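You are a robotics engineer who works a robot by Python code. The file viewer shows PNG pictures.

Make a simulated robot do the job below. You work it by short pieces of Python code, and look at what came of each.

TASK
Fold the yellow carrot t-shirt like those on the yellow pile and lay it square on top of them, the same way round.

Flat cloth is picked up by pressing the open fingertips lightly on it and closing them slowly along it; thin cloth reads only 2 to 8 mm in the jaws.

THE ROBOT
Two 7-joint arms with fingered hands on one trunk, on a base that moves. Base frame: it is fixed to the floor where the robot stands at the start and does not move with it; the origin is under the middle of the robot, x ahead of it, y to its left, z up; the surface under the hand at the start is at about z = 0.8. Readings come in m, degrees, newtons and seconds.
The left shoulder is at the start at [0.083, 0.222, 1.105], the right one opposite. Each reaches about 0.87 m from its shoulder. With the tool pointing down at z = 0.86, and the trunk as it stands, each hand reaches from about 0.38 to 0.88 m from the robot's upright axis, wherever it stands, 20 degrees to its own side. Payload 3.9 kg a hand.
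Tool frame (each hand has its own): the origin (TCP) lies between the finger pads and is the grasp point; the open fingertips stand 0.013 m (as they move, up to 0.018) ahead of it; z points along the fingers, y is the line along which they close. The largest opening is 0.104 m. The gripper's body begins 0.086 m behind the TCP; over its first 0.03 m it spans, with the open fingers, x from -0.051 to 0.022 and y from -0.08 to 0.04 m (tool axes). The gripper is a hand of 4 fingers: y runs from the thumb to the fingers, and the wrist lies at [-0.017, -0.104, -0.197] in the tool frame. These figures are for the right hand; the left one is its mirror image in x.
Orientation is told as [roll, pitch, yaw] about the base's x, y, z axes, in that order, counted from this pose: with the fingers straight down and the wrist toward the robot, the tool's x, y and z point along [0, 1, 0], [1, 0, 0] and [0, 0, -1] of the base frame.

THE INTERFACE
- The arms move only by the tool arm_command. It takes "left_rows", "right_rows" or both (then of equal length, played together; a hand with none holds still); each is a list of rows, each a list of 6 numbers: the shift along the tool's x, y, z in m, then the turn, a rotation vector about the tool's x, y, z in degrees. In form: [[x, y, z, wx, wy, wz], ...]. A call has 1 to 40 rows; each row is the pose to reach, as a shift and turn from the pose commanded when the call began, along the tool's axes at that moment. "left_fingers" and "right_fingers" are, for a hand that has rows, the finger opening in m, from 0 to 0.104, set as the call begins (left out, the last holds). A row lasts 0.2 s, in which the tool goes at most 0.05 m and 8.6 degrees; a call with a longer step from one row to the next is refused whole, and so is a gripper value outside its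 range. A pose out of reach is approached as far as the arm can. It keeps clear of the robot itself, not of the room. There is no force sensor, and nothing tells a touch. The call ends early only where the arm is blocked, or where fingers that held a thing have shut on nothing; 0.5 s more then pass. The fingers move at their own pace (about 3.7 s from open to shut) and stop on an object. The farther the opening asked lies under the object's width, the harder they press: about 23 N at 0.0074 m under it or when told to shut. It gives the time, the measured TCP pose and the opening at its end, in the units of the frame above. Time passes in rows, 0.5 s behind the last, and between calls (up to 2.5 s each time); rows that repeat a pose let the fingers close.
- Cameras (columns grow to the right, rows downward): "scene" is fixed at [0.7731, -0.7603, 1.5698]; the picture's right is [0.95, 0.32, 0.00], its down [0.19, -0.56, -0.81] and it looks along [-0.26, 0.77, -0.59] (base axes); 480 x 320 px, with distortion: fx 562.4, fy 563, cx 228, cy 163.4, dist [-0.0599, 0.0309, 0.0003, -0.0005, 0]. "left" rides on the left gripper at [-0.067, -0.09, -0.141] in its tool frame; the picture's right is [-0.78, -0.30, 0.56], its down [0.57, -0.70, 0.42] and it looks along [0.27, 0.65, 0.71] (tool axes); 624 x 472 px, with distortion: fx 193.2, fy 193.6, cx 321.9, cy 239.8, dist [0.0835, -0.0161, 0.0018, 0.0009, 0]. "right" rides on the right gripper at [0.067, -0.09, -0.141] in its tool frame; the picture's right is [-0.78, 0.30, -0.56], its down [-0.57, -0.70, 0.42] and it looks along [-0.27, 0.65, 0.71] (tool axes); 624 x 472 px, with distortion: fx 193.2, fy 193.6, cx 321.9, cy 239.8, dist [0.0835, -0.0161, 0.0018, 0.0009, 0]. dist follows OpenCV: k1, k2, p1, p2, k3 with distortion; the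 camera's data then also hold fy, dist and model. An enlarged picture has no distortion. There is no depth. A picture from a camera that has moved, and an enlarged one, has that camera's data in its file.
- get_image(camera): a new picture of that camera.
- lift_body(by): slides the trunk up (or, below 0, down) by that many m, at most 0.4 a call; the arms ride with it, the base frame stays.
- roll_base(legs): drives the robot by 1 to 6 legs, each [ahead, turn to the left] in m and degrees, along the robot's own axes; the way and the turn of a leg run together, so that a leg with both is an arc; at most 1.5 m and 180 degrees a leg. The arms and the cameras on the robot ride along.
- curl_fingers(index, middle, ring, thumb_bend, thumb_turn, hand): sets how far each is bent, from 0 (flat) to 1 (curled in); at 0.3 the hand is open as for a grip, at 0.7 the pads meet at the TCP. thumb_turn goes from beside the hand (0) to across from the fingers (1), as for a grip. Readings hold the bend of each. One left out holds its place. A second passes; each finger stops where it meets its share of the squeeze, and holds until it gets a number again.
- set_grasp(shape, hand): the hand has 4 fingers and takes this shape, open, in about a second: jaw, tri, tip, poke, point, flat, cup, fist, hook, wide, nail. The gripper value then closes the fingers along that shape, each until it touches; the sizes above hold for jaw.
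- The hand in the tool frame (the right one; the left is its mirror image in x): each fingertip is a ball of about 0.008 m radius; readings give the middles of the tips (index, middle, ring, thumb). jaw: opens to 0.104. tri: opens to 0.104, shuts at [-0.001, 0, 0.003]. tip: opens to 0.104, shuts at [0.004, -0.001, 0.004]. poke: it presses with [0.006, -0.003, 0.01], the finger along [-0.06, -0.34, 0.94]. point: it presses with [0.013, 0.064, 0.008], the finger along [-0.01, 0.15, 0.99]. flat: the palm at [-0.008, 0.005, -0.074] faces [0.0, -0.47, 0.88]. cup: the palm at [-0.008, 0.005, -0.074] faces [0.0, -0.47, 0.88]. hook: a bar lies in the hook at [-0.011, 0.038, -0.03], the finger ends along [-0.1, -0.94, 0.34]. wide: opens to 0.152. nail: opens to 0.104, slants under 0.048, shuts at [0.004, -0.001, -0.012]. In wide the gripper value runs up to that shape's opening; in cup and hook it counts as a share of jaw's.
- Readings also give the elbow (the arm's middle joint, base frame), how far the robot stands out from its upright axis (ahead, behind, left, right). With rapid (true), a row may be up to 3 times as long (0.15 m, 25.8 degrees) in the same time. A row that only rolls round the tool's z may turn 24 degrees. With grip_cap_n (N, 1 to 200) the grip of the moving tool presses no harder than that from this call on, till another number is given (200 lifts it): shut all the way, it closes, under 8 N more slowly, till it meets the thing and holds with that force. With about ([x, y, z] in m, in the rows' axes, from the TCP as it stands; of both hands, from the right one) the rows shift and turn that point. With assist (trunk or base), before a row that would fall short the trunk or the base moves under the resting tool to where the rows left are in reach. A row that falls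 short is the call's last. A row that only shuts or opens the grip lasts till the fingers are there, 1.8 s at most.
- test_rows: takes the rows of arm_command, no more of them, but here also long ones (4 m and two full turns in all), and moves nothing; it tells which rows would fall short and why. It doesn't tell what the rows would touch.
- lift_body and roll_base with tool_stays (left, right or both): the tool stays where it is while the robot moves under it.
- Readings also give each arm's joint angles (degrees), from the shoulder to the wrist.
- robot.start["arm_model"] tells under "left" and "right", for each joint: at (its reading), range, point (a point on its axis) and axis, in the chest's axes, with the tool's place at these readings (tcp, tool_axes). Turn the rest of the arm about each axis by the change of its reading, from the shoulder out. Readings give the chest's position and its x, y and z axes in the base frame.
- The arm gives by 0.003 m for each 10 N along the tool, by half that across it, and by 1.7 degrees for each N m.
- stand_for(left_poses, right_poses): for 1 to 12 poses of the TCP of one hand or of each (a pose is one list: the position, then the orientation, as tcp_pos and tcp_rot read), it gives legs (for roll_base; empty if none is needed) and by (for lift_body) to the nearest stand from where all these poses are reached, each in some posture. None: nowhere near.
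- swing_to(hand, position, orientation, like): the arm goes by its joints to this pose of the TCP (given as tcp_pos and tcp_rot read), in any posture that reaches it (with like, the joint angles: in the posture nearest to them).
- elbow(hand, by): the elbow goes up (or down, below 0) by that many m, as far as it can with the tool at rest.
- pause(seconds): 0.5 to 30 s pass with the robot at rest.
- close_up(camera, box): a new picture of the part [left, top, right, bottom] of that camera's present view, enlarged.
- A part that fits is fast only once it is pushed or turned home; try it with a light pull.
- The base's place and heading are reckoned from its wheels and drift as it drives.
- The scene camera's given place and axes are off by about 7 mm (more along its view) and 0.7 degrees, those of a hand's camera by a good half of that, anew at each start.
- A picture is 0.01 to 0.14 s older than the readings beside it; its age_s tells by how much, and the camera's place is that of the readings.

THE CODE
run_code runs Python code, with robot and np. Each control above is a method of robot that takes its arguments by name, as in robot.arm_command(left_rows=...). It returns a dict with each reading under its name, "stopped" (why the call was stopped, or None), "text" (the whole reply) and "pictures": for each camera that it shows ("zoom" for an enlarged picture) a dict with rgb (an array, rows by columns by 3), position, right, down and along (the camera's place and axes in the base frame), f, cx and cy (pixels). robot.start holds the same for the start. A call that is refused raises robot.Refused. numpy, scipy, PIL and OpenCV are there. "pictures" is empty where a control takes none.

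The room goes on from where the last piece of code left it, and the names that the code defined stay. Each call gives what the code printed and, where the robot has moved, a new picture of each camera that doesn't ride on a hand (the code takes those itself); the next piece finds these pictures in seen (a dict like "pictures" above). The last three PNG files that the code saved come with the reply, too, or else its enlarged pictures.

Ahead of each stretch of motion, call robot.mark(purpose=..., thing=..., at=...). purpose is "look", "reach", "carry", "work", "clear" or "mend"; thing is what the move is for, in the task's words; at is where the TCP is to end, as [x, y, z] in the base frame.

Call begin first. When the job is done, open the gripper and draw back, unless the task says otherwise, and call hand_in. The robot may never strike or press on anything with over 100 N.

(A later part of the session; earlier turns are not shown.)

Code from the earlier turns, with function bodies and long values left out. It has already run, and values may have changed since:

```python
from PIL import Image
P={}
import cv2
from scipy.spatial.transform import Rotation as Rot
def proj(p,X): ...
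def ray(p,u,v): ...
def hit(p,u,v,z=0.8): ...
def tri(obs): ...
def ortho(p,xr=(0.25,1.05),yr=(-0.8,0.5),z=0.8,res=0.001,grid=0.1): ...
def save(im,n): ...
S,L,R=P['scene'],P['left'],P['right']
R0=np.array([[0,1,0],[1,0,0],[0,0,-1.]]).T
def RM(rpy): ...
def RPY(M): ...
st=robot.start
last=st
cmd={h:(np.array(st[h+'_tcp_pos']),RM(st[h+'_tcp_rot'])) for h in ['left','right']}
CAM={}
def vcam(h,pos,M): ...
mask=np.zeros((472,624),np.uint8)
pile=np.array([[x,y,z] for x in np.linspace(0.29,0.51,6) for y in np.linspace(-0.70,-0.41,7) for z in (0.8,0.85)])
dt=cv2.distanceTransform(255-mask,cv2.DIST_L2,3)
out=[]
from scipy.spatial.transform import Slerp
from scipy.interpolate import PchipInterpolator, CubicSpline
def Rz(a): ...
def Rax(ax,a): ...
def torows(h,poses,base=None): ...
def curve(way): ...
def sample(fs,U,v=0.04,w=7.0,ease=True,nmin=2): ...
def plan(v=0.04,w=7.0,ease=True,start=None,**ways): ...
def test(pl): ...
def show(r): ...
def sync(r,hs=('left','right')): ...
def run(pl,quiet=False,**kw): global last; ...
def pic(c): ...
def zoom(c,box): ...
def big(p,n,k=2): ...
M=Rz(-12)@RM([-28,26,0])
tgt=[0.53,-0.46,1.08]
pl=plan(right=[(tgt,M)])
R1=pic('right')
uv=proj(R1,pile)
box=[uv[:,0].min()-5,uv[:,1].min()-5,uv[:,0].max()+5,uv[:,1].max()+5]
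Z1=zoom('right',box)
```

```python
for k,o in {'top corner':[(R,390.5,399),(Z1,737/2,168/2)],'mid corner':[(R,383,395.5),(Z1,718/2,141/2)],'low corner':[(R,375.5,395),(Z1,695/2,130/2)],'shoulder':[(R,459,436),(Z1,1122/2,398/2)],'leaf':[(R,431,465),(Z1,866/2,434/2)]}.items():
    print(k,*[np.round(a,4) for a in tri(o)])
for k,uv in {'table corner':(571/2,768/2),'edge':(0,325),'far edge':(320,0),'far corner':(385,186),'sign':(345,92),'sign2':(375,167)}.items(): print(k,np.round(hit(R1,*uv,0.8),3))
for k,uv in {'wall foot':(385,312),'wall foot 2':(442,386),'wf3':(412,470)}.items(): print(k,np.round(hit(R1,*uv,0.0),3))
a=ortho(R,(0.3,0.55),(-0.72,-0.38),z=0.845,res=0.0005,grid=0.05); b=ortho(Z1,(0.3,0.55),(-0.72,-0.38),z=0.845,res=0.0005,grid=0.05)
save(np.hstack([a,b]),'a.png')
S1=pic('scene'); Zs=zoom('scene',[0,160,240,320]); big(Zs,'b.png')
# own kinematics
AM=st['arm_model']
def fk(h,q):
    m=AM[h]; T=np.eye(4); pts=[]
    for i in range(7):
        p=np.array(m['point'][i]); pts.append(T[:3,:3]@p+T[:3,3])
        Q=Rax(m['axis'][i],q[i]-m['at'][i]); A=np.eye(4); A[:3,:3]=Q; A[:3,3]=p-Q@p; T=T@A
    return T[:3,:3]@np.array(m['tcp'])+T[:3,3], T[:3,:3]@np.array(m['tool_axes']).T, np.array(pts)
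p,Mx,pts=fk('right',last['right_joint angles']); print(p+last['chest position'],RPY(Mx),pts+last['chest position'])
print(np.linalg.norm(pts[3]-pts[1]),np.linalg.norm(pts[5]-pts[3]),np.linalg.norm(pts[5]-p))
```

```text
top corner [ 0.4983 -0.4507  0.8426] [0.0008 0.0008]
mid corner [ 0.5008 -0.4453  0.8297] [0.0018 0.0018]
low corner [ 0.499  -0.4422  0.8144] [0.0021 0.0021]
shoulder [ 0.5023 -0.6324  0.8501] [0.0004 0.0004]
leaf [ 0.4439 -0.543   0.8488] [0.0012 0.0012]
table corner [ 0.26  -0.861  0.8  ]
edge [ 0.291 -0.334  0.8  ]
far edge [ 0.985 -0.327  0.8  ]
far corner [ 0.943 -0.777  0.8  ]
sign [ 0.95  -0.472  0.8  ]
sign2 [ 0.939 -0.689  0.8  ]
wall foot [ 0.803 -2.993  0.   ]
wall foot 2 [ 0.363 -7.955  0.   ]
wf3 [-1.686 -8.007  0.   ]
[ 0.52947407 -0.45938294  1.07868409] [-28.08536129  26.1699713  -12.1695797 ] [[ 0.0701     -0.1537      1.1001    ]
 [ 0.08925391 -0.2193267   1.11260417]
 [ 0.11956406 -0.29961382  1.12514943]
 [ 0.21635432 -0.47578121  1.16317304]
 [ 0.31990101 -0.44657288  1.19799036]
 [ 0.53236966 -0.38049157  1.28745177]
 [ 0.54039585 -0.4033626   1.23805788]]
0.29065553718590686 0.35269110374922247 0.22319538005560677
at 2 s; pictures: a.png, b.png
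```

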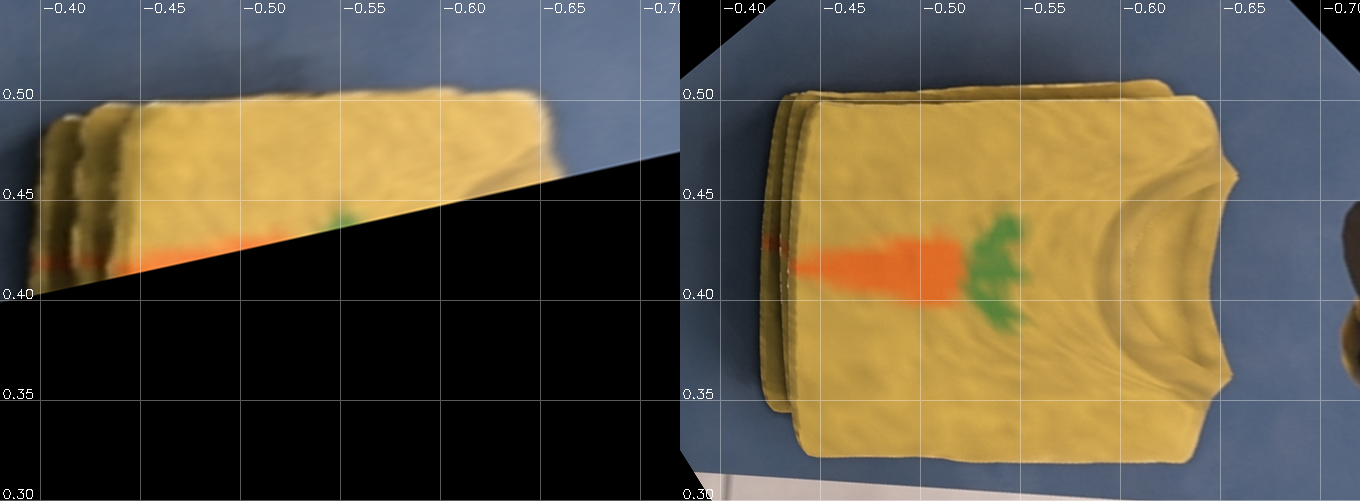

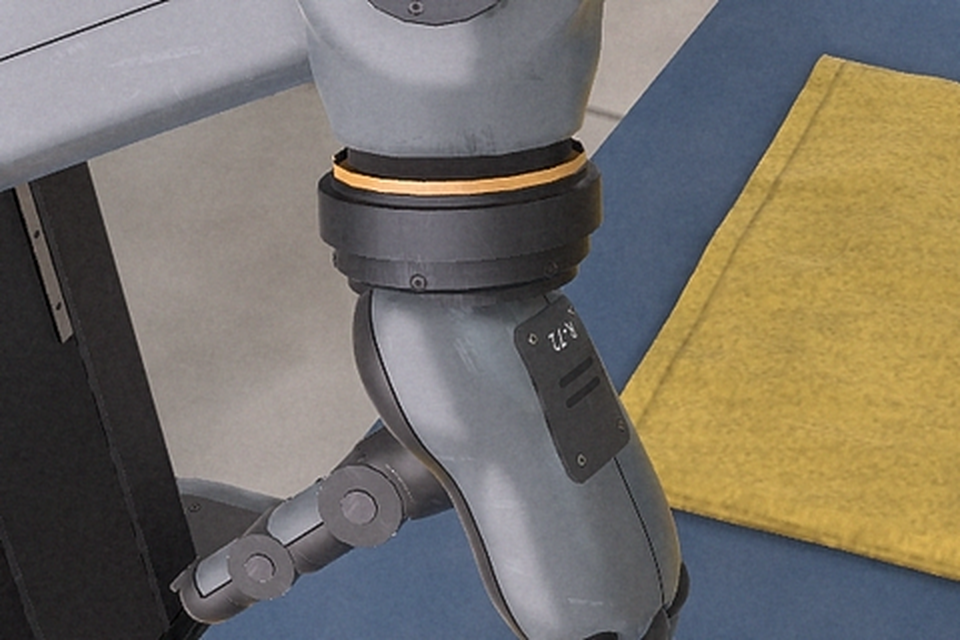

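```python
from scipy.optimize import least_squares
def ik(h,pos,M,base=(0,0,0),cz=1.102,q0=None):
    B=Rz(base[2]); o=np.array([base[0],base[1],cz])
    p=B.T@(np.array(pos)-o); Q=B.T@M
    rg=np.array(AM[h]['range']); lo,hi=rg[:,0]+3,rg[:,1]-3
    q0=np.array(AM[h]['at'] if q0 is None else q0,float).clip(lo+.1,hi-.1)
    def f(q):
        a,b,_=fk(h,q); return np.r_[(a-p)*1000,Rot.from_matrix(b@Q.T).as_rotvec(degrees=True)*3,(q-q0)*0.01]
    s=least_squares(f,q0,bounds=(lo,hi),max_nfev=60)
    a,b,pts=fk(h,s.x)
    return s.x,np.linalg.norm(s.fun[:6]),pts@B.T+o
def H(yaw,fwd=0,side=0):
    # yaw about z, then lean: fwd>0 fingers point to +x, side>0 fingers point to +y
    return Rax([1,0,0],side)@Rax([0,1,0],-fwd)@Rz(yaw)@R0
def chk(n,h,pos,M,**k):
    q,e,pts=ik(h,pos,M,**k); print(f'{n:22s}{h:6s} err {e:5.1f} q',np.round(q).astype(int),'elb',np.round(pts[3],2),'wr',np.round(pts[5],2))
chk('shoulder','left',[0.79,0.17,0.815],H(0)); chk('shoulder','right',[0.79,-0.12,0.815],H(0))
for x in (0.84,0.87):
    chk(f'hang {x}','left',[x,0.15,1.22],H(0,55)); chk(f'hang {x}','right',[x,-0.14,1.22],H(0,55))
for x in (0.40,0.43):
  for f in (0,20):
    chk(f'lay {x} {f}','left',[x,0.145,0.82],H(0,f))
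for bx in (0,0.08):
  print('base',bx)
  for y in (0.15,0.03):
    for yaw,f in ((-90,20),(-70,20),(-90,30)): chk(f'hem {y} {yaw} {f}','left',[0.79,y,0.815],H(yaw,f),base=(bx,0,0))
    for yaw,f in ((90,30),(70,20)): chk(f'hem {y} {yaw} {f}','right',[0.79,y,0.815],H(yaw,f),base=(bx,0,0))
  for y in (0.24,-0.06):
    chk(f'slv {y}','right',[0.5,y,0.815],H(90),base=(bx,0,0)); chk(f'slv {y}','left',[0.5,y,0.815],H(-90),base=(bx,0,0))
  chk('half','left',[0.40,0.065,0.815],H(-20),base=(bx,0,0)); chk('half','left',[0.40,0.065,0.815],H(-20),base=(bx,0,0),cz=1.2)
  chk('half end','left',[0.80,0.065,0.825],H(0),base=(bx,0,0))
```

```text
shoulder              left   err   0.0 q [ 61  28 -48  55  40 -59  37] elb [0.35 0.29 1.  ] wr [0.69 0.19 1.01]
shoulder              right  err   0.0 q [ 65  25 -54  53  41 -58  42] elb [ 0.36 -0.26  1.01] wr [ 0.69 -0.14  1.01]
hang 0.84             left   err   0.0 q [ 72  39 -40  73   2 -44  60] elb [0.36 0.32 1.08] wr [0.62 0.17 1.25]
hang 0.84             right  err   0.0 q [ 73  39 -44  72   2 -44  63] elb [ 0.36 -0.32  1.08] wr [ 0.62 -0.16  1.25]
hang 0.87             left   err   0.0 q [ 76  35 -42  61   2 -38  60] elb [0.37 0.3  1.09] wr [0.65 0.17 1.25]
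hang 0.87             right  err   0.0 q [ 77  35 -45  61   2 -38  63] elb [ 0.37 -0.3   1.1 ] wr [ 0.65 -0.16  1.25]
lay 0.4 0             left   err   0.0 q [-18  -8 -31 141 -26 -92   9] elb [0.01 0.17 0.82] wr [0.3  0.16 1.02]
lay 0.4 20            left   err  10.8 q [-48 -20 -43 141 -38 -49  -2] elb [-0.09  0.09  0.89] wr [0.24 0.15 0.97]
lay 0.43 0            left   err   0.0 q [ -1  27 -33 141  -2 -95  41] elb [0.09 0.34 0.83] wr [0.33 0.16 1.02]
lay 0.43 20           left   err   0.1 q [-25  10 -35 141 -30 -63  27] elb [-0.04  0.25  0.83] wr [0.26 0.16 0.97]
base 0
hem 0.15 -90 20       left   err   9.8 q [ 75  21 -38  21  91 -65 -96] elb [0.38 0.23 1.07] wr [0.72 0.25 1.01]
hem 0.15 -70 20       left   err   0.0 q [ 61  25 -28  45  74 -58 -67] elb [0.35 0.28 1.01] wr [0.7  0.25 0.99]
hem 0.15 -90 30       left   err   0.0 q [ 62  24 -27  44  76 -62 -91] elb [0.35 0.28 1.01] wr [0.71 0.25 0.99]
hem 0.15 90 30        right  err  27.9 q [ 82  -3 -63  21  91 -34 -72] elb [ 0.35 -0.1   1.06] wr [0.67 0.04 0.99]
hem 0.15 70 20        right  err  26.8 q [ 83  -3 -69  21  91 -30 -44] elb [ 0.35 -0.1   1.06] wr [0.67 0.04 0.99]
hem 0.03 -90 20       left   err  12.9 q [ 78  11 -45  21  91 -57 -86] elb [0.37 0.18 1.07] wr [0.72 0.13 1.  ]
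hem 0.03 -70 20       left   err   0.0 q [ 67  15 -37  41  71 -51 -56] elb [0.36 0.22 1.02] wr [0.7  0.13 0.99]
hem 0.03 -90 30       left   err   0.0 q [ 68  15 -37  40  76 -54 -82] elb [0.36 0.22 1.02] wr [0.71 0.13 0.99]
hem 0.03 90 30        right  err   0.7 q [ 78   6 -47  22  88 -48 -86] elb [ 0.37 -0.15  1.06] wr [ 0.71 -0.07  0.99]
hem 0.03 70 20        right  err   0.1 q [ 76   7 -44  26  78 -45 -58] elb [ 0.37 -0.16  1.05] wr [ 0.7  -0.07  0.99]
slv 0.24              right  err   0.0 q [ 61   3 -56  77  65 -66 -18] elb [ 0.34 -0.16  0.97] wr [0.52 0.14 1.01]
slv 0.24              left   err   0.0 q [ 21  58 -16 109  95 -84 -56] elb [0.19 0.46 0.97] wr [0.52 0.34 1.01]
slv -0.06             right  err   0.0 q [ 34  41 -33 113  78 -79 -35] elb [ 0.25 -0.38  0.93] wr [ 0.52 -0.16  1.01]
slv -0.06             left   err   0.0 q [ 44  28 -45 105  70 -75 -24] elb [0.3  0.31 0.93] wr [0.52 0.04 1.01]
half                  left   err   0.0 q [ -1  20 -42 141  -2 -93  26] elb [0.08 0.3  0.82] wr [0.31 0.12 1.01]
half                  left   err   0.0 q [ 14  51 -63 133   2 -69  60] elb [0.15 0.43 1.01] wr [0.31 0.12 1.01]
half end              left   err   0.0 q [ 72  15 -57  40  42 -57  43] elb [0.37 0.21 1.03] wr [0.7  0.08 1.02]
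base 0.08
hem 0.15 -90 20       left   err   0.0 q [ 50  34 -30  71  78 -70 -72] elb [0.4  0.34 0.97] wr [0.74 0.25 1.01]
hem 0.15 -70 20       left   err   0.0 q [ 43  39 -32  82  70 -57 -48] elb [0.37 0.36 0.96] wr [0.7  0.25 0.99]
hem 0.15 -90 30       left   err   0.0 q [ 45  41 -35  82  78 -58 -71] elb [0.37 0.37 0.97] wr [0.71 0.25 0.99]
hem 0.15 90 30        right  err   0.0 q [ 70  10 -61  57  66 -42 -45] elb [ 0.44 -0.19  1.02] wr [0.71 0.05 0.99]
hem 0.15 70 20        right  err   0.0 q [ 70  11 -63  57  60 -40 -17] elb [ 0.44 -0.19  1.01] wr [0.7  0.05 0.99]
hem 0.03 -90 20       left   err   0.0 q [ 59  29 -46  69  79 -60 -60] elb [0.42 0.3  1.  ] wr [0.74 0.13 1.01]
hem 0.03 -70 20       left   err   0.0 q [ 53  32 -47  80  63 -49 -32] elb [0.4  0.32 0.97] wr [0.7  0.13 0.99]
hem 0.03 -90 30       left   err   0.0 q [ 53  32 -45  80  68 -53 -58] elb [0.41 0.32 0.97] wr [0.71 0.13 0.99]
hem 0.03 90 30        right  err   0.0 q [ 57  25 -50  75  65 -50 -52] elb [ 0.42 -0.28  0.98] wr [ 0.71 -0.07  0.99]
hem 0.03 70 20        right  err   0.0 q [ 59  28 -55  76  62 -45 -24] elb [ 0.42 -0.29  0.99] wr [ 0.7  -0.07  0.99]
slv 0.24              right  err   0.0 q [ 57   8 -63  95  59 -66  -4] elb [ 0.41 -0.2   0.95] wr [0.52 0.14 1.01]
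slv 0.24              left   err   0.0 q [  3  48   1 126  87 -95 -52] elb [0.19 0.44 0.91] wr [0.52 0.34 1.01]
slv -0.06             right  err   0.0 q [ 25  50 -34 130  76 -75 -27] elb [ 0.29 -0.42  0.93] wr [ 0.52 -0.16  1.01]
slv -0.06             left   err   0.0 q [ 39  35 -51 122  65 -73 -13] elb [0.36 0.35 0.93] wr [0.52 0.04 1.01]
half                  left   err  16.1 q [-44 -20 -57 141 -41 -81 -14] elb [-0.    0.08  0.89] wr [0.32 0.09 1.01]
half                  left   err   0.0 q [  3  53 -69 141 -13 -72  63] elb [0.17 0.44 1.  ] wr [0.31 0.12 1.01]
half end              left   err   0.0 q [ 57  28 -53  77  32 -71  55] elb [0.42 0.29 0.98] wr [0.7  0.08 1.02]
at 2 s; pictures: none, as the robot has not moved
```

```python
gl=np.array([0.788,0.160,0.85]); gr=np.array([0.788,-0.110,0.85])
pl=plan(left=[([0.70,0.168,0.96],H(0)),(gl,H(0))],right=[([0.71,-0.22,0.98],Rz(-4)@RM([-8,7,0])),(gr,H(0))],v=0.045)
print(len(pl['left'])); t=robot.test_rows(left_rows=torows('left',pl['left']),right_rows=torows('right',pl['right'])); print(t['text'])
if 'every row is in reach' in t['text']:
    robot.mark(purpose='reach',thing='shoulders of the yellow carrot t-shirt',at=[0.788,-0.110,0.815])
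    r=run(pl,left_fingers=0.044,right_fingers=0.044)
    print(r['left_fingertips'],r['right_fingertips'])
    L2,R2,S2=pic('left'),pic('right'),pic('scene')
    save(np.hstack([L2['rgb'],R2['rgb']]),'a.png')
    save(np.hstack([ortho(p,(0.62,0.92),(-0.25,0.3),z=0.804,res=0.0008,grid=0.05) for p in (L2,R2)]),'b.png')
    big(zoom('scene',[260,120,480,320]),'c.png')
```

```text
14
every row is in reach
left fingertips at the last pose, as now bent (base frame): [[0.847, 0.148, 0.846], [0.848, 0.171, 0.845], [0.848, 0.195, 0.849], [0.728, 0.16, 0.848]]
right fingertips at the last pose, as now bent (base frame): [[0.847, -0.098, 0.846], [0.848, -0.121, 0.845], [0.848, -0.145, 0.849], [0.728, -0.11, 0.848]]
left [0.7877 0.1606 0.8485] [0.0, 0.2, 0.1] w 0.0437 err mm [-0.3  0.6 -1.5] J [62.9, 29.6, -47.7, 58.3, 41.0, -62.9, 37.7]
right [ 0.788  -0.1102  0.8498] [0.2, 0.1, -0.1] w 0.0442 err mm [ 0.  -0.2 -0.2] J [69.3, 28.4, -59.9, 56.9, 46.7, -60.2, 46.0]
stopped: None | clock 6.4 | chest [0.0002, 0.0, 1.1025] | base [0.0, 0.0041, -0.1]
[[-0.0087, 0.0288, 0.0047], [0.0107, 0.0296, 0.0039], [0.032, 0.0301, -0.0002], [0.0003, -0.0306, 0.0028]] [[0.0097, 0.0293, 0.0038], [-0.0111, 0.0299, 0.0043], [-0.0319, 0.0307, 0.0008], [-0.0004, -0.0314, 0.003]]
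at 6 s; pictures: scene, a.png, b.png, c.png
```

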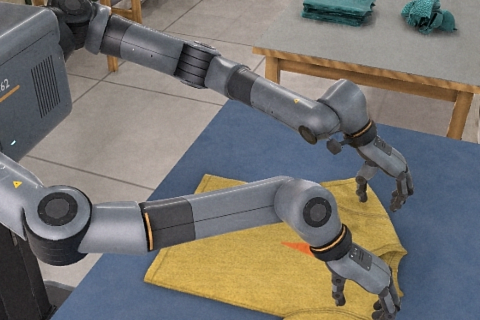

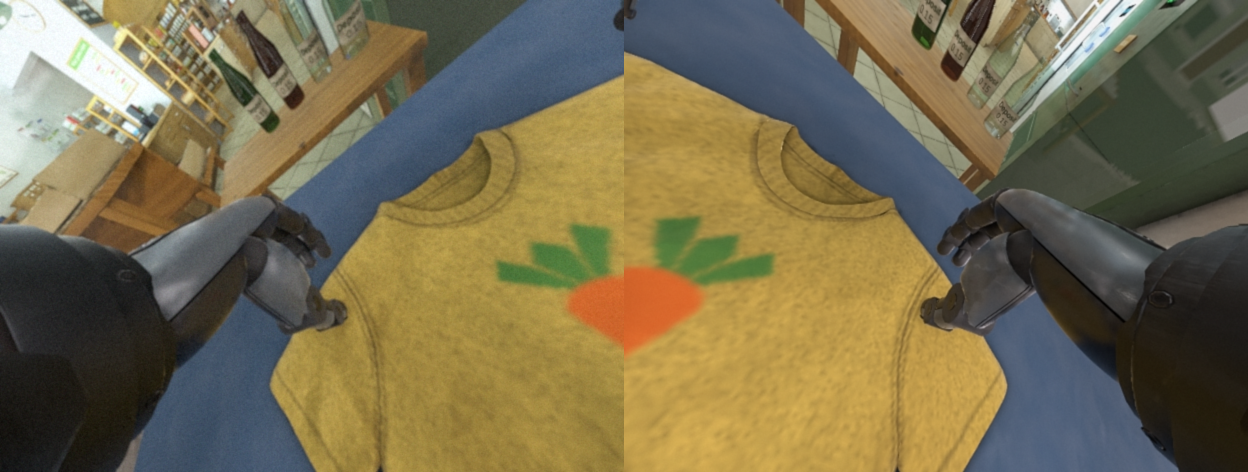

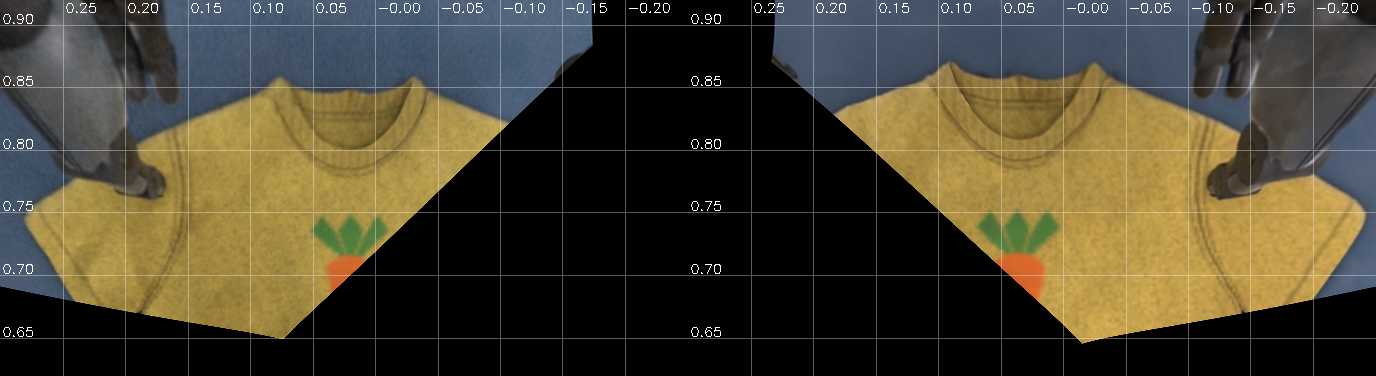

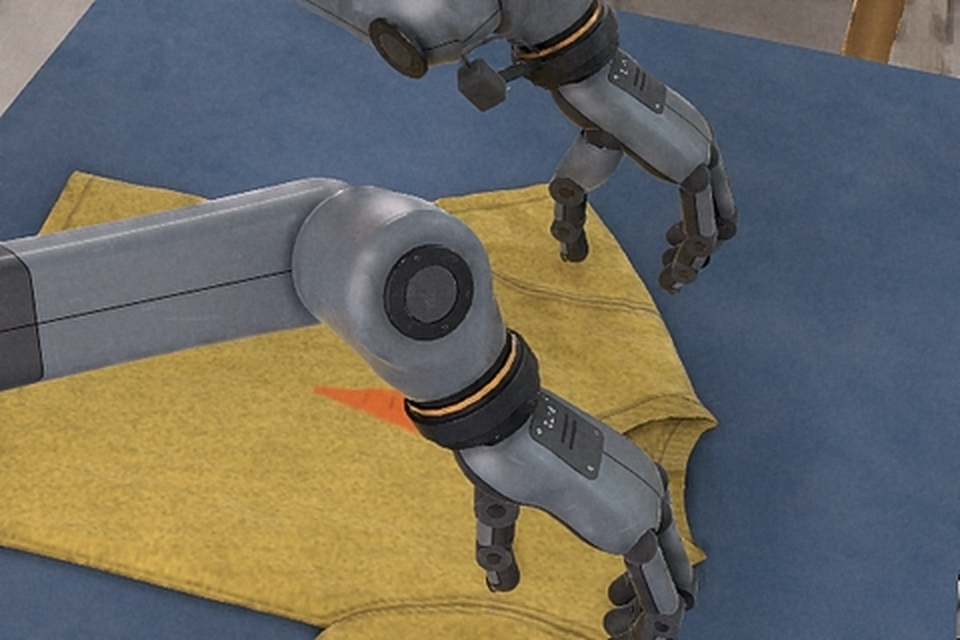

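```python
def line(h,pts,M=None):
    return [(np.array(p,float),cmd[h][1] if M is None else M) for p in pts]
zs=[0.840,0.829,0.821,0.816,0.812]
pl={'left':line('left',[[0.788,0.158,z] for z in zs]),'right':line('right',[[0.791,-0.108,z] for z in zs])}
r=run(pl)
print(r['left_fingertips'],r['right_fingertips'],r['left_bend'],r['right_bend'])
def handz():
    a=zoom('left',[270,200,400,360]); b=zoom('right',[244,200,374,360]); return np.hstack([a['rgb'],b['rgb']])
save(handz(),'a.png'); big(zoom('scene',[310,170,440,320]),'b.png')
```

```text
left [0.787  0.1579 0.8167] [-0.1, -0.3, 0.1] w 0.0439 err mm [-1.  -0.1  4.7] J [61.8, 28.0, -50.5, 55.1, 40.5, -58.2, 38.9]
right [ 0.7903 -0.1078  0.8221] [0.3, -0.4, -0.1] w 0.0444 err mm [-0.7  0.2 10.1] J [68.7, 25.8, -62.5, 52.1, 46.6, -55.7, 46.4]
stopped: None | clock 7.9 | chest [-0.0029, -0.0001, 1.1026] | base [0.0, 0.0041, -0.1]
[[-0.0087, 0.0288, 0.0047], [0.0107, 0.0296, 0.0039], [0.032, 0.0301, -0.0002], [0.0003, -0.0306, 0.0028]] [[0.0103, 0.0301, 0.004], [-0.0111, 0.0299, 0.0043], [-0.0319, 0.0307, 0.0008], [-0.0005, -0.0294, 0.0027]] [0.53, 0.53, 0.53, 0.54, 1.0] [0.53, 0.53, 0.53, 0.52, 1.0]
at 8 s; pictures: scene, a.png, b.png
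```

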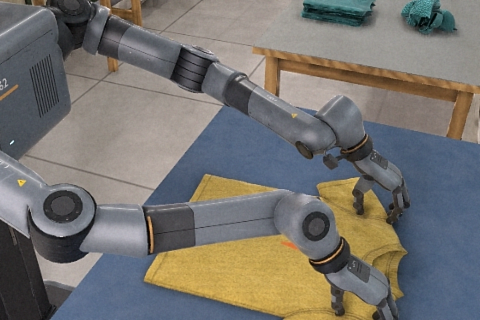

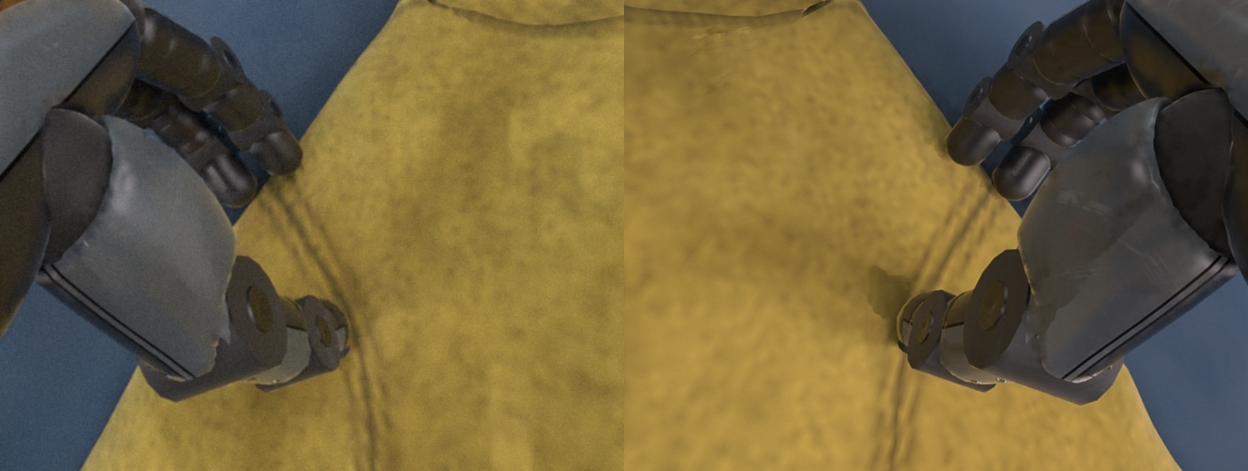

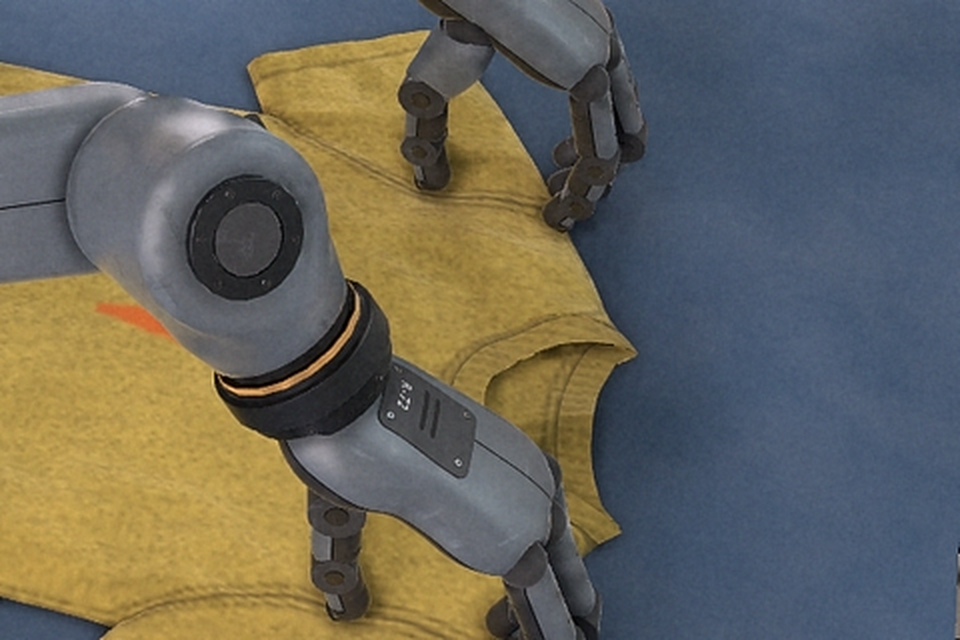

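```python
pl={'left':line('left',[[0.788,0.158,0.8148]]*8),'right':line('right',[[0.791,-0.108,0.8198]]*8)}
r=run(pl,left_fingers=0.0,right_fingers=0.0)
print(r['left_fingertips'],r['right_fingertips'])
save(handz(),'a.png'); big(zoom('scene',[310,170,440,320]),'b.png')
```

```text
left [0.7877 0.1572 0.8173] [-0.1, 0.0, 0.0] w 0.0 err mm [-0.3 -0.8  2.5] J [61.9, 28.1, -50.4, 55.4, 40.7, -58.6, 38.8]
right [ 0.7902 -0.1071  0.8235] [0.3, -0.1, -0.1] w 0.0 err mm [-0.8  0.9  3.7] J [68.8, 26.1, -62.3, 52.7, 46.8, -56.4, 46.3]
stopped: None | clock 10.0 | chest [-0.0014, 0.0003, 1.1023] | base [0.0, 0.0041, -0.1]
[[-0.0067, 0.0053, 0.005], [0.0115, 0.0039, 0.0051], [0.0291, 0.0008, 0.0007], [0.0, -0.0116, 0.0045]] [[0.0073, 0.0041, 0.0053], [-0.0114, 0.0043, 0.0044], [-0.0292, -0.0006, 0.0003], [-0.0011, -0.0136, 0.0036]]
at 10 s; pictures: scene, a.png, b.png
```

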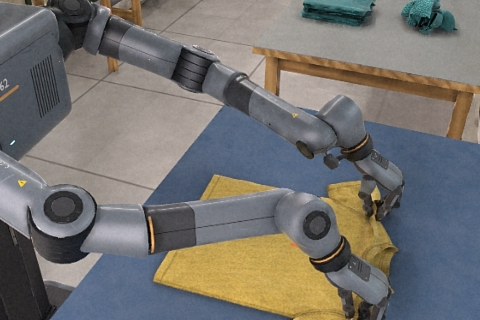

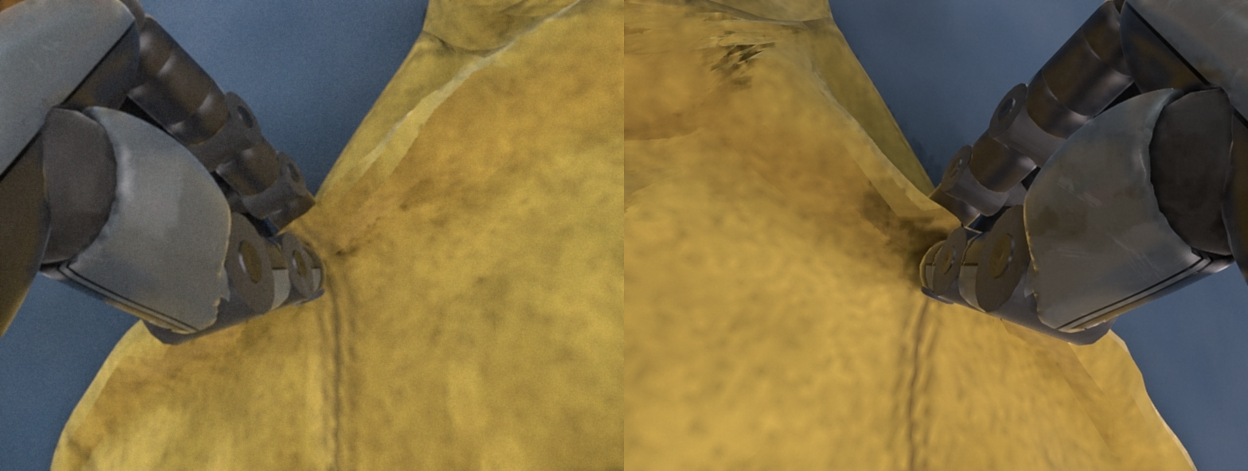

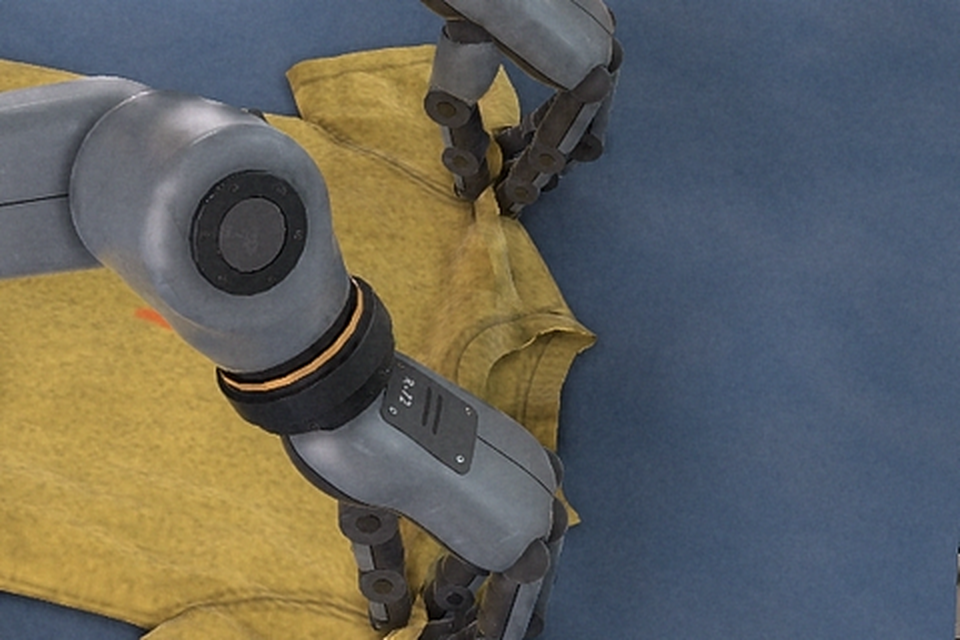

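```python
robot.mark(purpose='work',thing='yellow carrot t-shirt: turn it face down',at=[0.44,-0.11,0.83])
pl=plan(left=[([0.795,0.158,0.94],H(0,12))],right=[([0.798,-0.108,0.945],H(0,12))],v=0.025)
r=run(pl)
L3,R3=pic('left'),pic('right'); save(np.hstack([L3['rgb'],R3['rgb']]),'a.png'); big(pic('scene'),'b.png')
```

```text
left [0.7954 0.1578 0.9392] [0.1, -11.9, 0.2] w 0.0 err mm [ 0.4 -0.2 -0.8] J [62.8, 36.9, -46.6, 72.7, 34.2, -62.8, 45.4]
right [ 0.7981 -0.1086  0.9444] [0.0, -12.2, -0.1] w 0.0 err mm [ 0.1 -0.6 -0.6] J [71.0, 36.4, -59.2, 70.7, 38.7, -60.6, 54.4]
stopped: None | clock 12.0 | chest [0.0002, -0.0001, 1.1015] | base [0.0, 0.0041, -0.1]
at 13 s; pictures: scene, a.png, b.png
```

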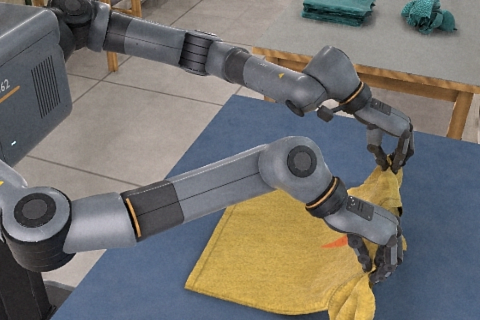

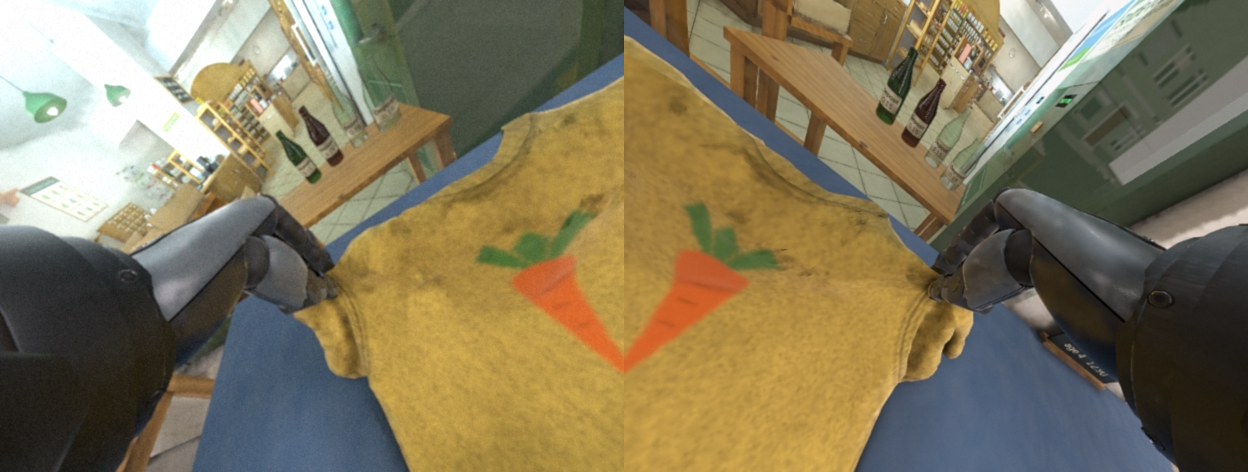

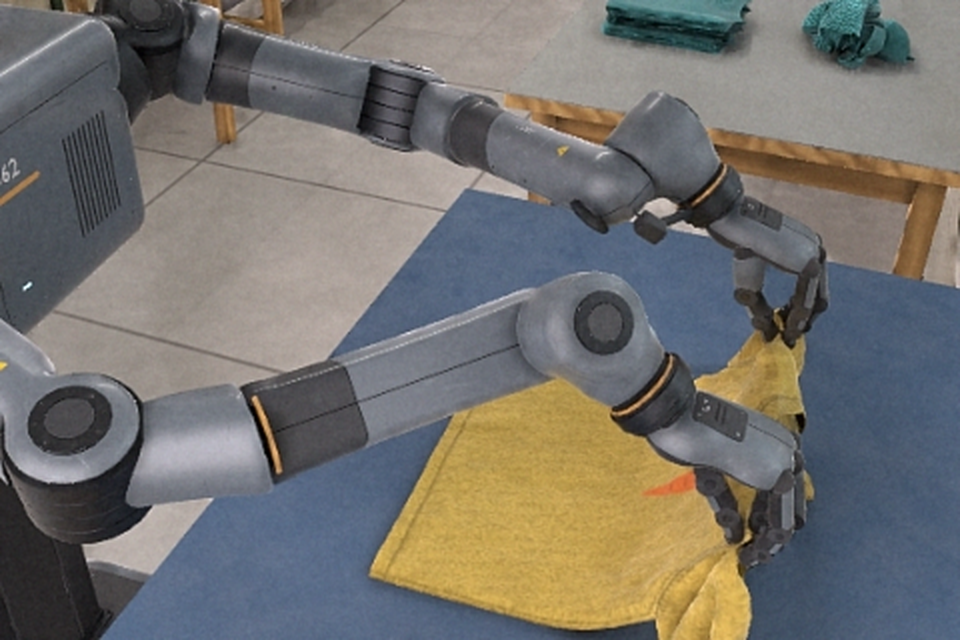

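```python
pl=plan(left=[([0.835,0.157,1.08],H(0,32)),([0.875,0.156,1.235],H(0,50))],right=[([0.837,-0.112,1.085],H(0,32)),([0.877,-0.116,1.24],H(0,50))],v=0.03)
t=robot.test_rows(left_rows=torows('left',pl['left']),right_rows=torows('right',pl['right'])); print(t['text'])
if 'every row is in reach' in t['text']:
    r=run(pl)
    L3,R3=pic('left'),pic('right'); save(np.hstack([L3['rgb'],R3['rgb']]),'a.png'); S3=pic('scene'); big(S3,'b.png')
```

```text
every row is in reach
left fingertips at the last pose, as now bent (base frame): [[0.883, 0.149, 1.235], [0.883, 0.167, 1.235], [0.876, 0.185, 1.233], [0.871, 0.156, 1.224]]
right fingertips at the last pose, as now bent (base frame): [[0.881, -0.109, 1.238], [0.885, -0.127, 1.239], [0.877, -0.145, 1.239], [0.871, -0.117, 1.227]]
left [0.8757 0.1556 1.2337] [0.0, -49.7, 0.0] w 0.0 err mm [ 0.7 -0.4 -1.3] J [81.0, 34.5, -42.8, 57.3, 14.0, -41.3, 51.5]
right [ 0.8773 -0.1164  1.2391] [-0.1, -49.9, 0.2] w 0.0 err mm [ 0.3 -0.4 -0.9] J [87.6, 35.0, -56.3, 54.9, 16.7, -40.5, 61.9]
stopped: None | clock 15.9 | chest [0.0004, 0.0002, 1.1029] | base [0.0, 0.0041, -0.1]
at 17 s; pictures: scene, a.png, b.png
```

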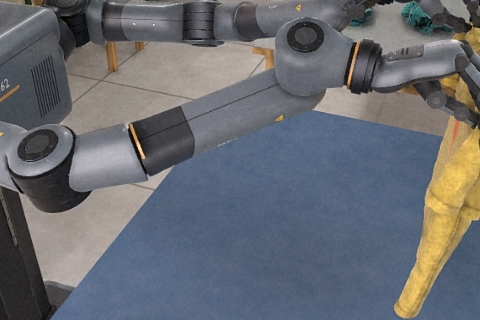

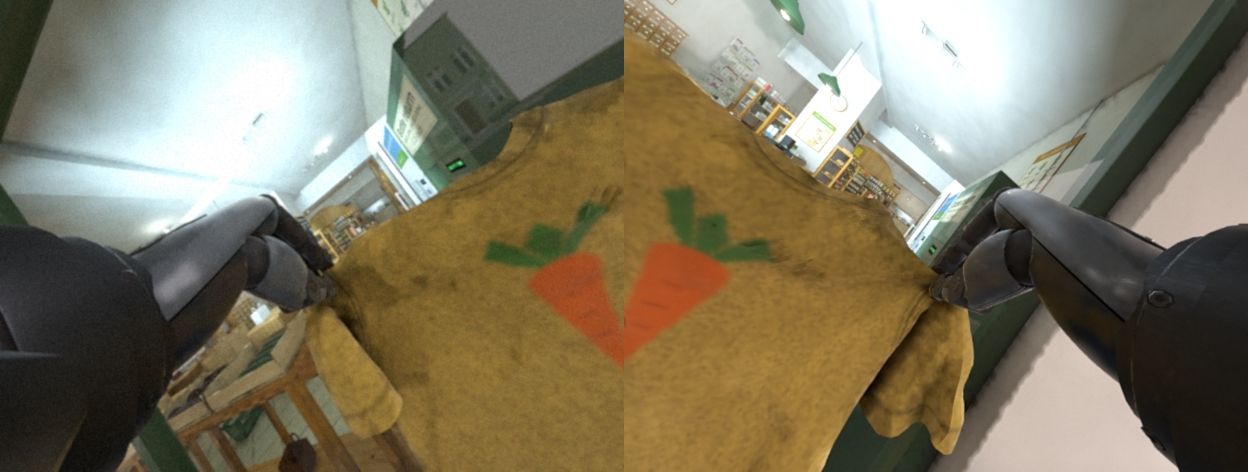

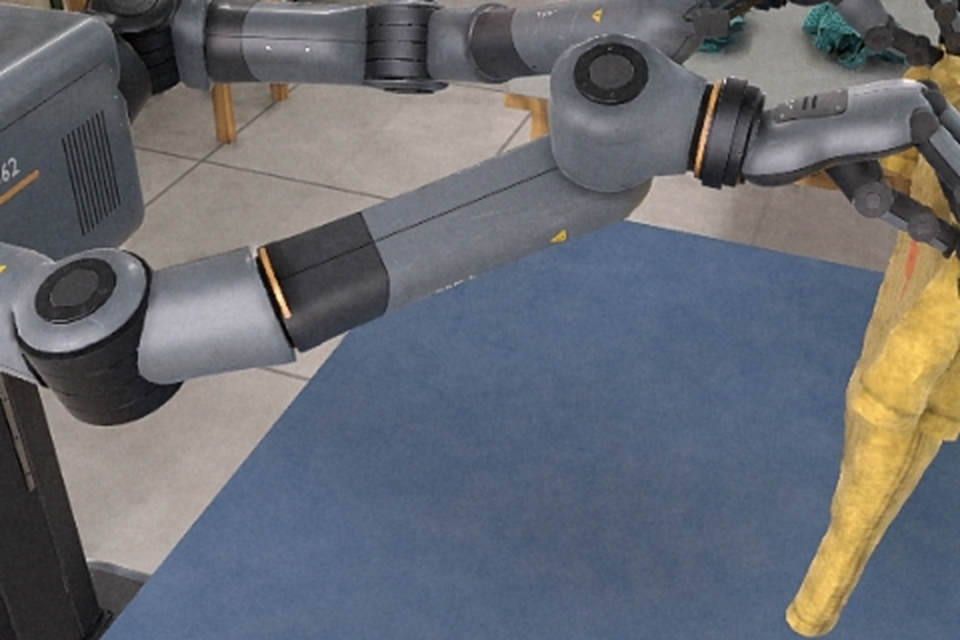

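```python
d=ray(S3,402,317); tt=(0.87-S3['position'][0])/d[0]; print('hem corner',S3['position']+tt*d, hit(S3,402,317,0.83))
yc=0.01; hw=0.136
way=[(0.850,1.185,46,4),(0.775,1.11,38,8),(0.61,0.965,22,12),(0.49,0.865,10,12),(0.43,0.832,6,12)]
def ycs(i): return 0.02+(yc-0.02)*(i+1)/len(way)
pl=plan(left=[([x,ycs(i)+hw,z],H(-a,f)) for i,(x,z,f,a) in enumerate(way)],right=[([x,ycs(i)-hw,z+0.004],H(a,f)) for i,(x,z,f,a) in enumerate(way)],v=0.028)
print(len(pl['left']))
t=robot.test_rows(left_rows=torows('left',pl['left']),right_rows=torows('right',pl['right'])); print(t['text'])
```

```text
hem corner [ 0.87       -0.00616381  0.70866639] [ 0.8563468 -0.1124215  0.83     ]
24
every row is in reach
left fingertips at the last pose, as now bent (base frame): [[0.435, 0.138, 0.826], [0.437, 0.156, 0.827], [0.436, 0.175, 0.83], [0.422, 0.149, 0.827]]
right fingertips at the last pose, as now bent (base frame): [[0.431, -0.119, 0.831], [0.437, -0.136, 0.83], [0.436, -0.154, 0.835], [0.419, -0.13, 0.83]]
at 18 s; pictures: scene
```

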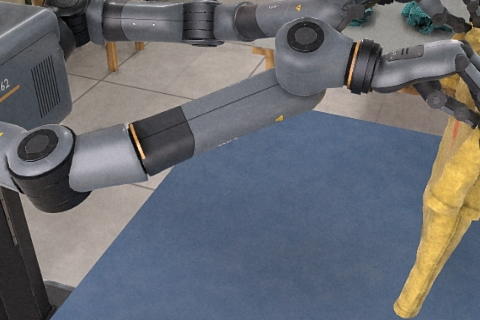

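```python
r=run(pl); print(r['left_elbow'],r['right_elbow'])
L4,R4=pic('left'),pic('right'); save(np.hstack([L4['rgb'],R4['rgb']]),'a.png'); S4=pic('scene'); big(zoom('scene',[80,110,440,320]),'b.png')
save(np.hstack([ortho(p,(0.28,0.92),(-0.3,0.32),z=0.808,res=0.0013,grid=0.05) for p in (L4,S4,R4)]),'c.png')
```

```text
left [0.4302 0.1462 0.8306] [1.2, -5.9, -12.1] w 0.0 err mm [ 0.2  0.2 -1.4] J [-9.2, 18.1, -27.5, 143.7, -2.7, -86.5, 19.0]
right [ 0.4295 -0.1262  0.8352] [-1.3, -5.8, 11.9] w 0.0 err mm [-0.5 -0.2 -0.8] J [-4.6, 24.5, -32.7, 143.7, -2.6, -87.9, 28.2]
stopped: None | clock 23.2 | chest [0.0004, 0.0003, 1.1024] | base [0.0, 0.0041, -0.1]
[0.0461, 0.3, 0.8211] [0.0699, -0.3282, 0.8301]
at 23 s; pictures: scene, a.png, b.png, c.png
```

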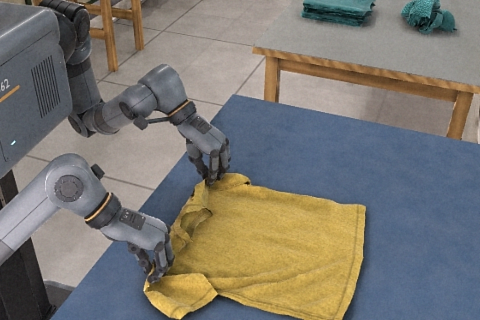

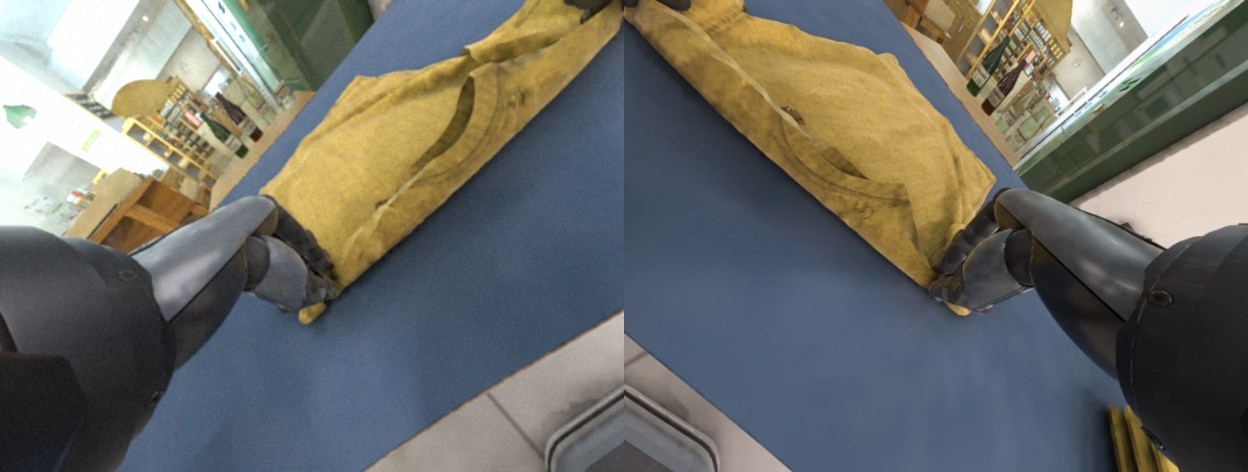

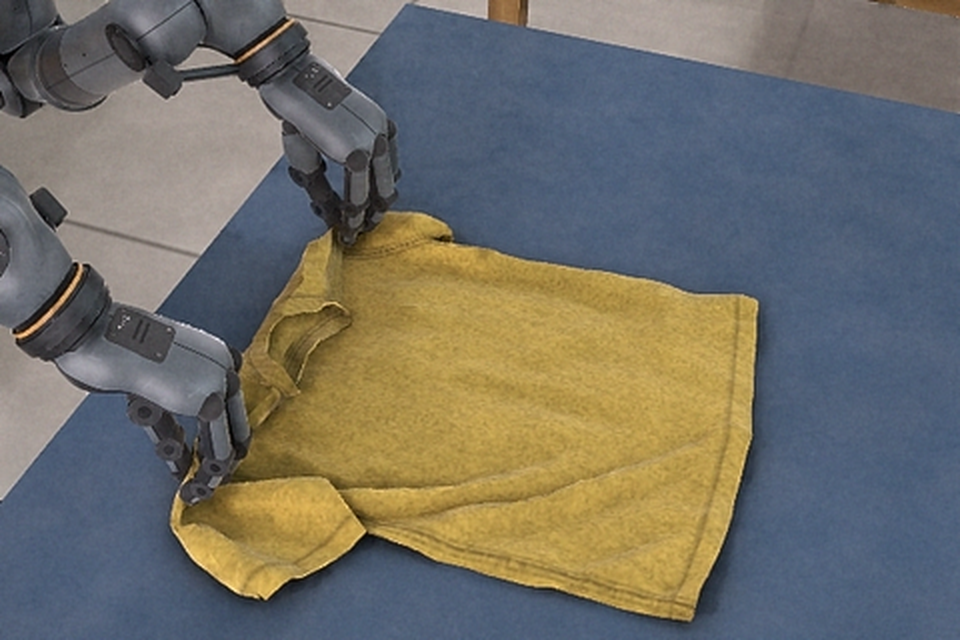

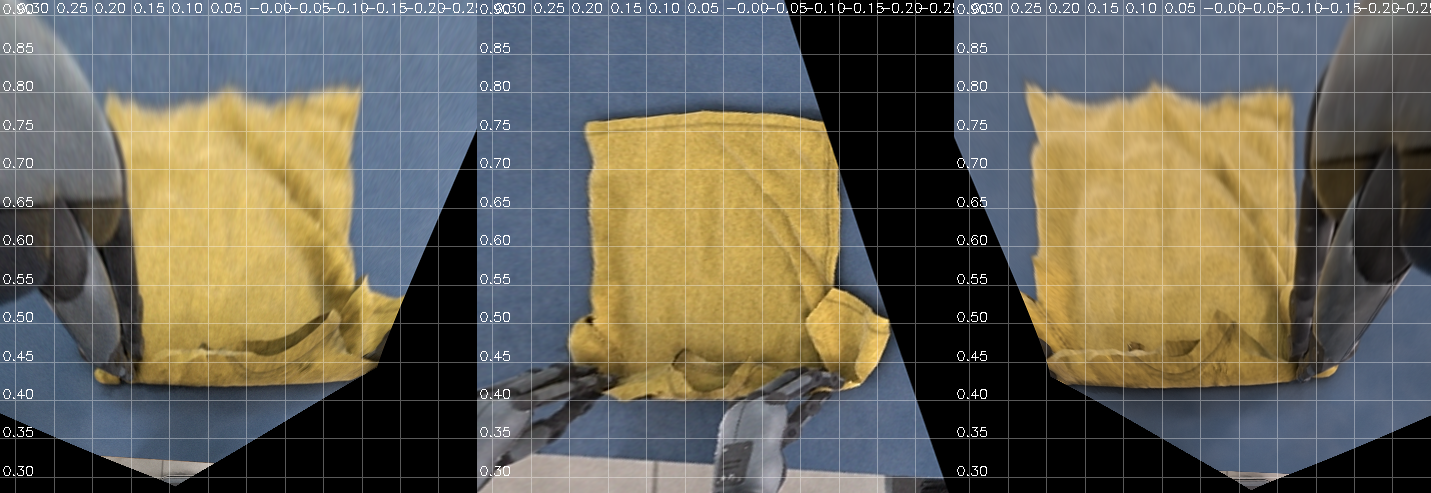

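```python
big(zoom('scene',[120,160,270,320]),'a.png',2.5)
big(zoom('left',[250,0,624,340]),'b.png',1.8); big(zoom('right',[0,0,400,340]),'c.png',1.8)
```

```text
at 23 s; pictures: a.png, b.png, c.png
```

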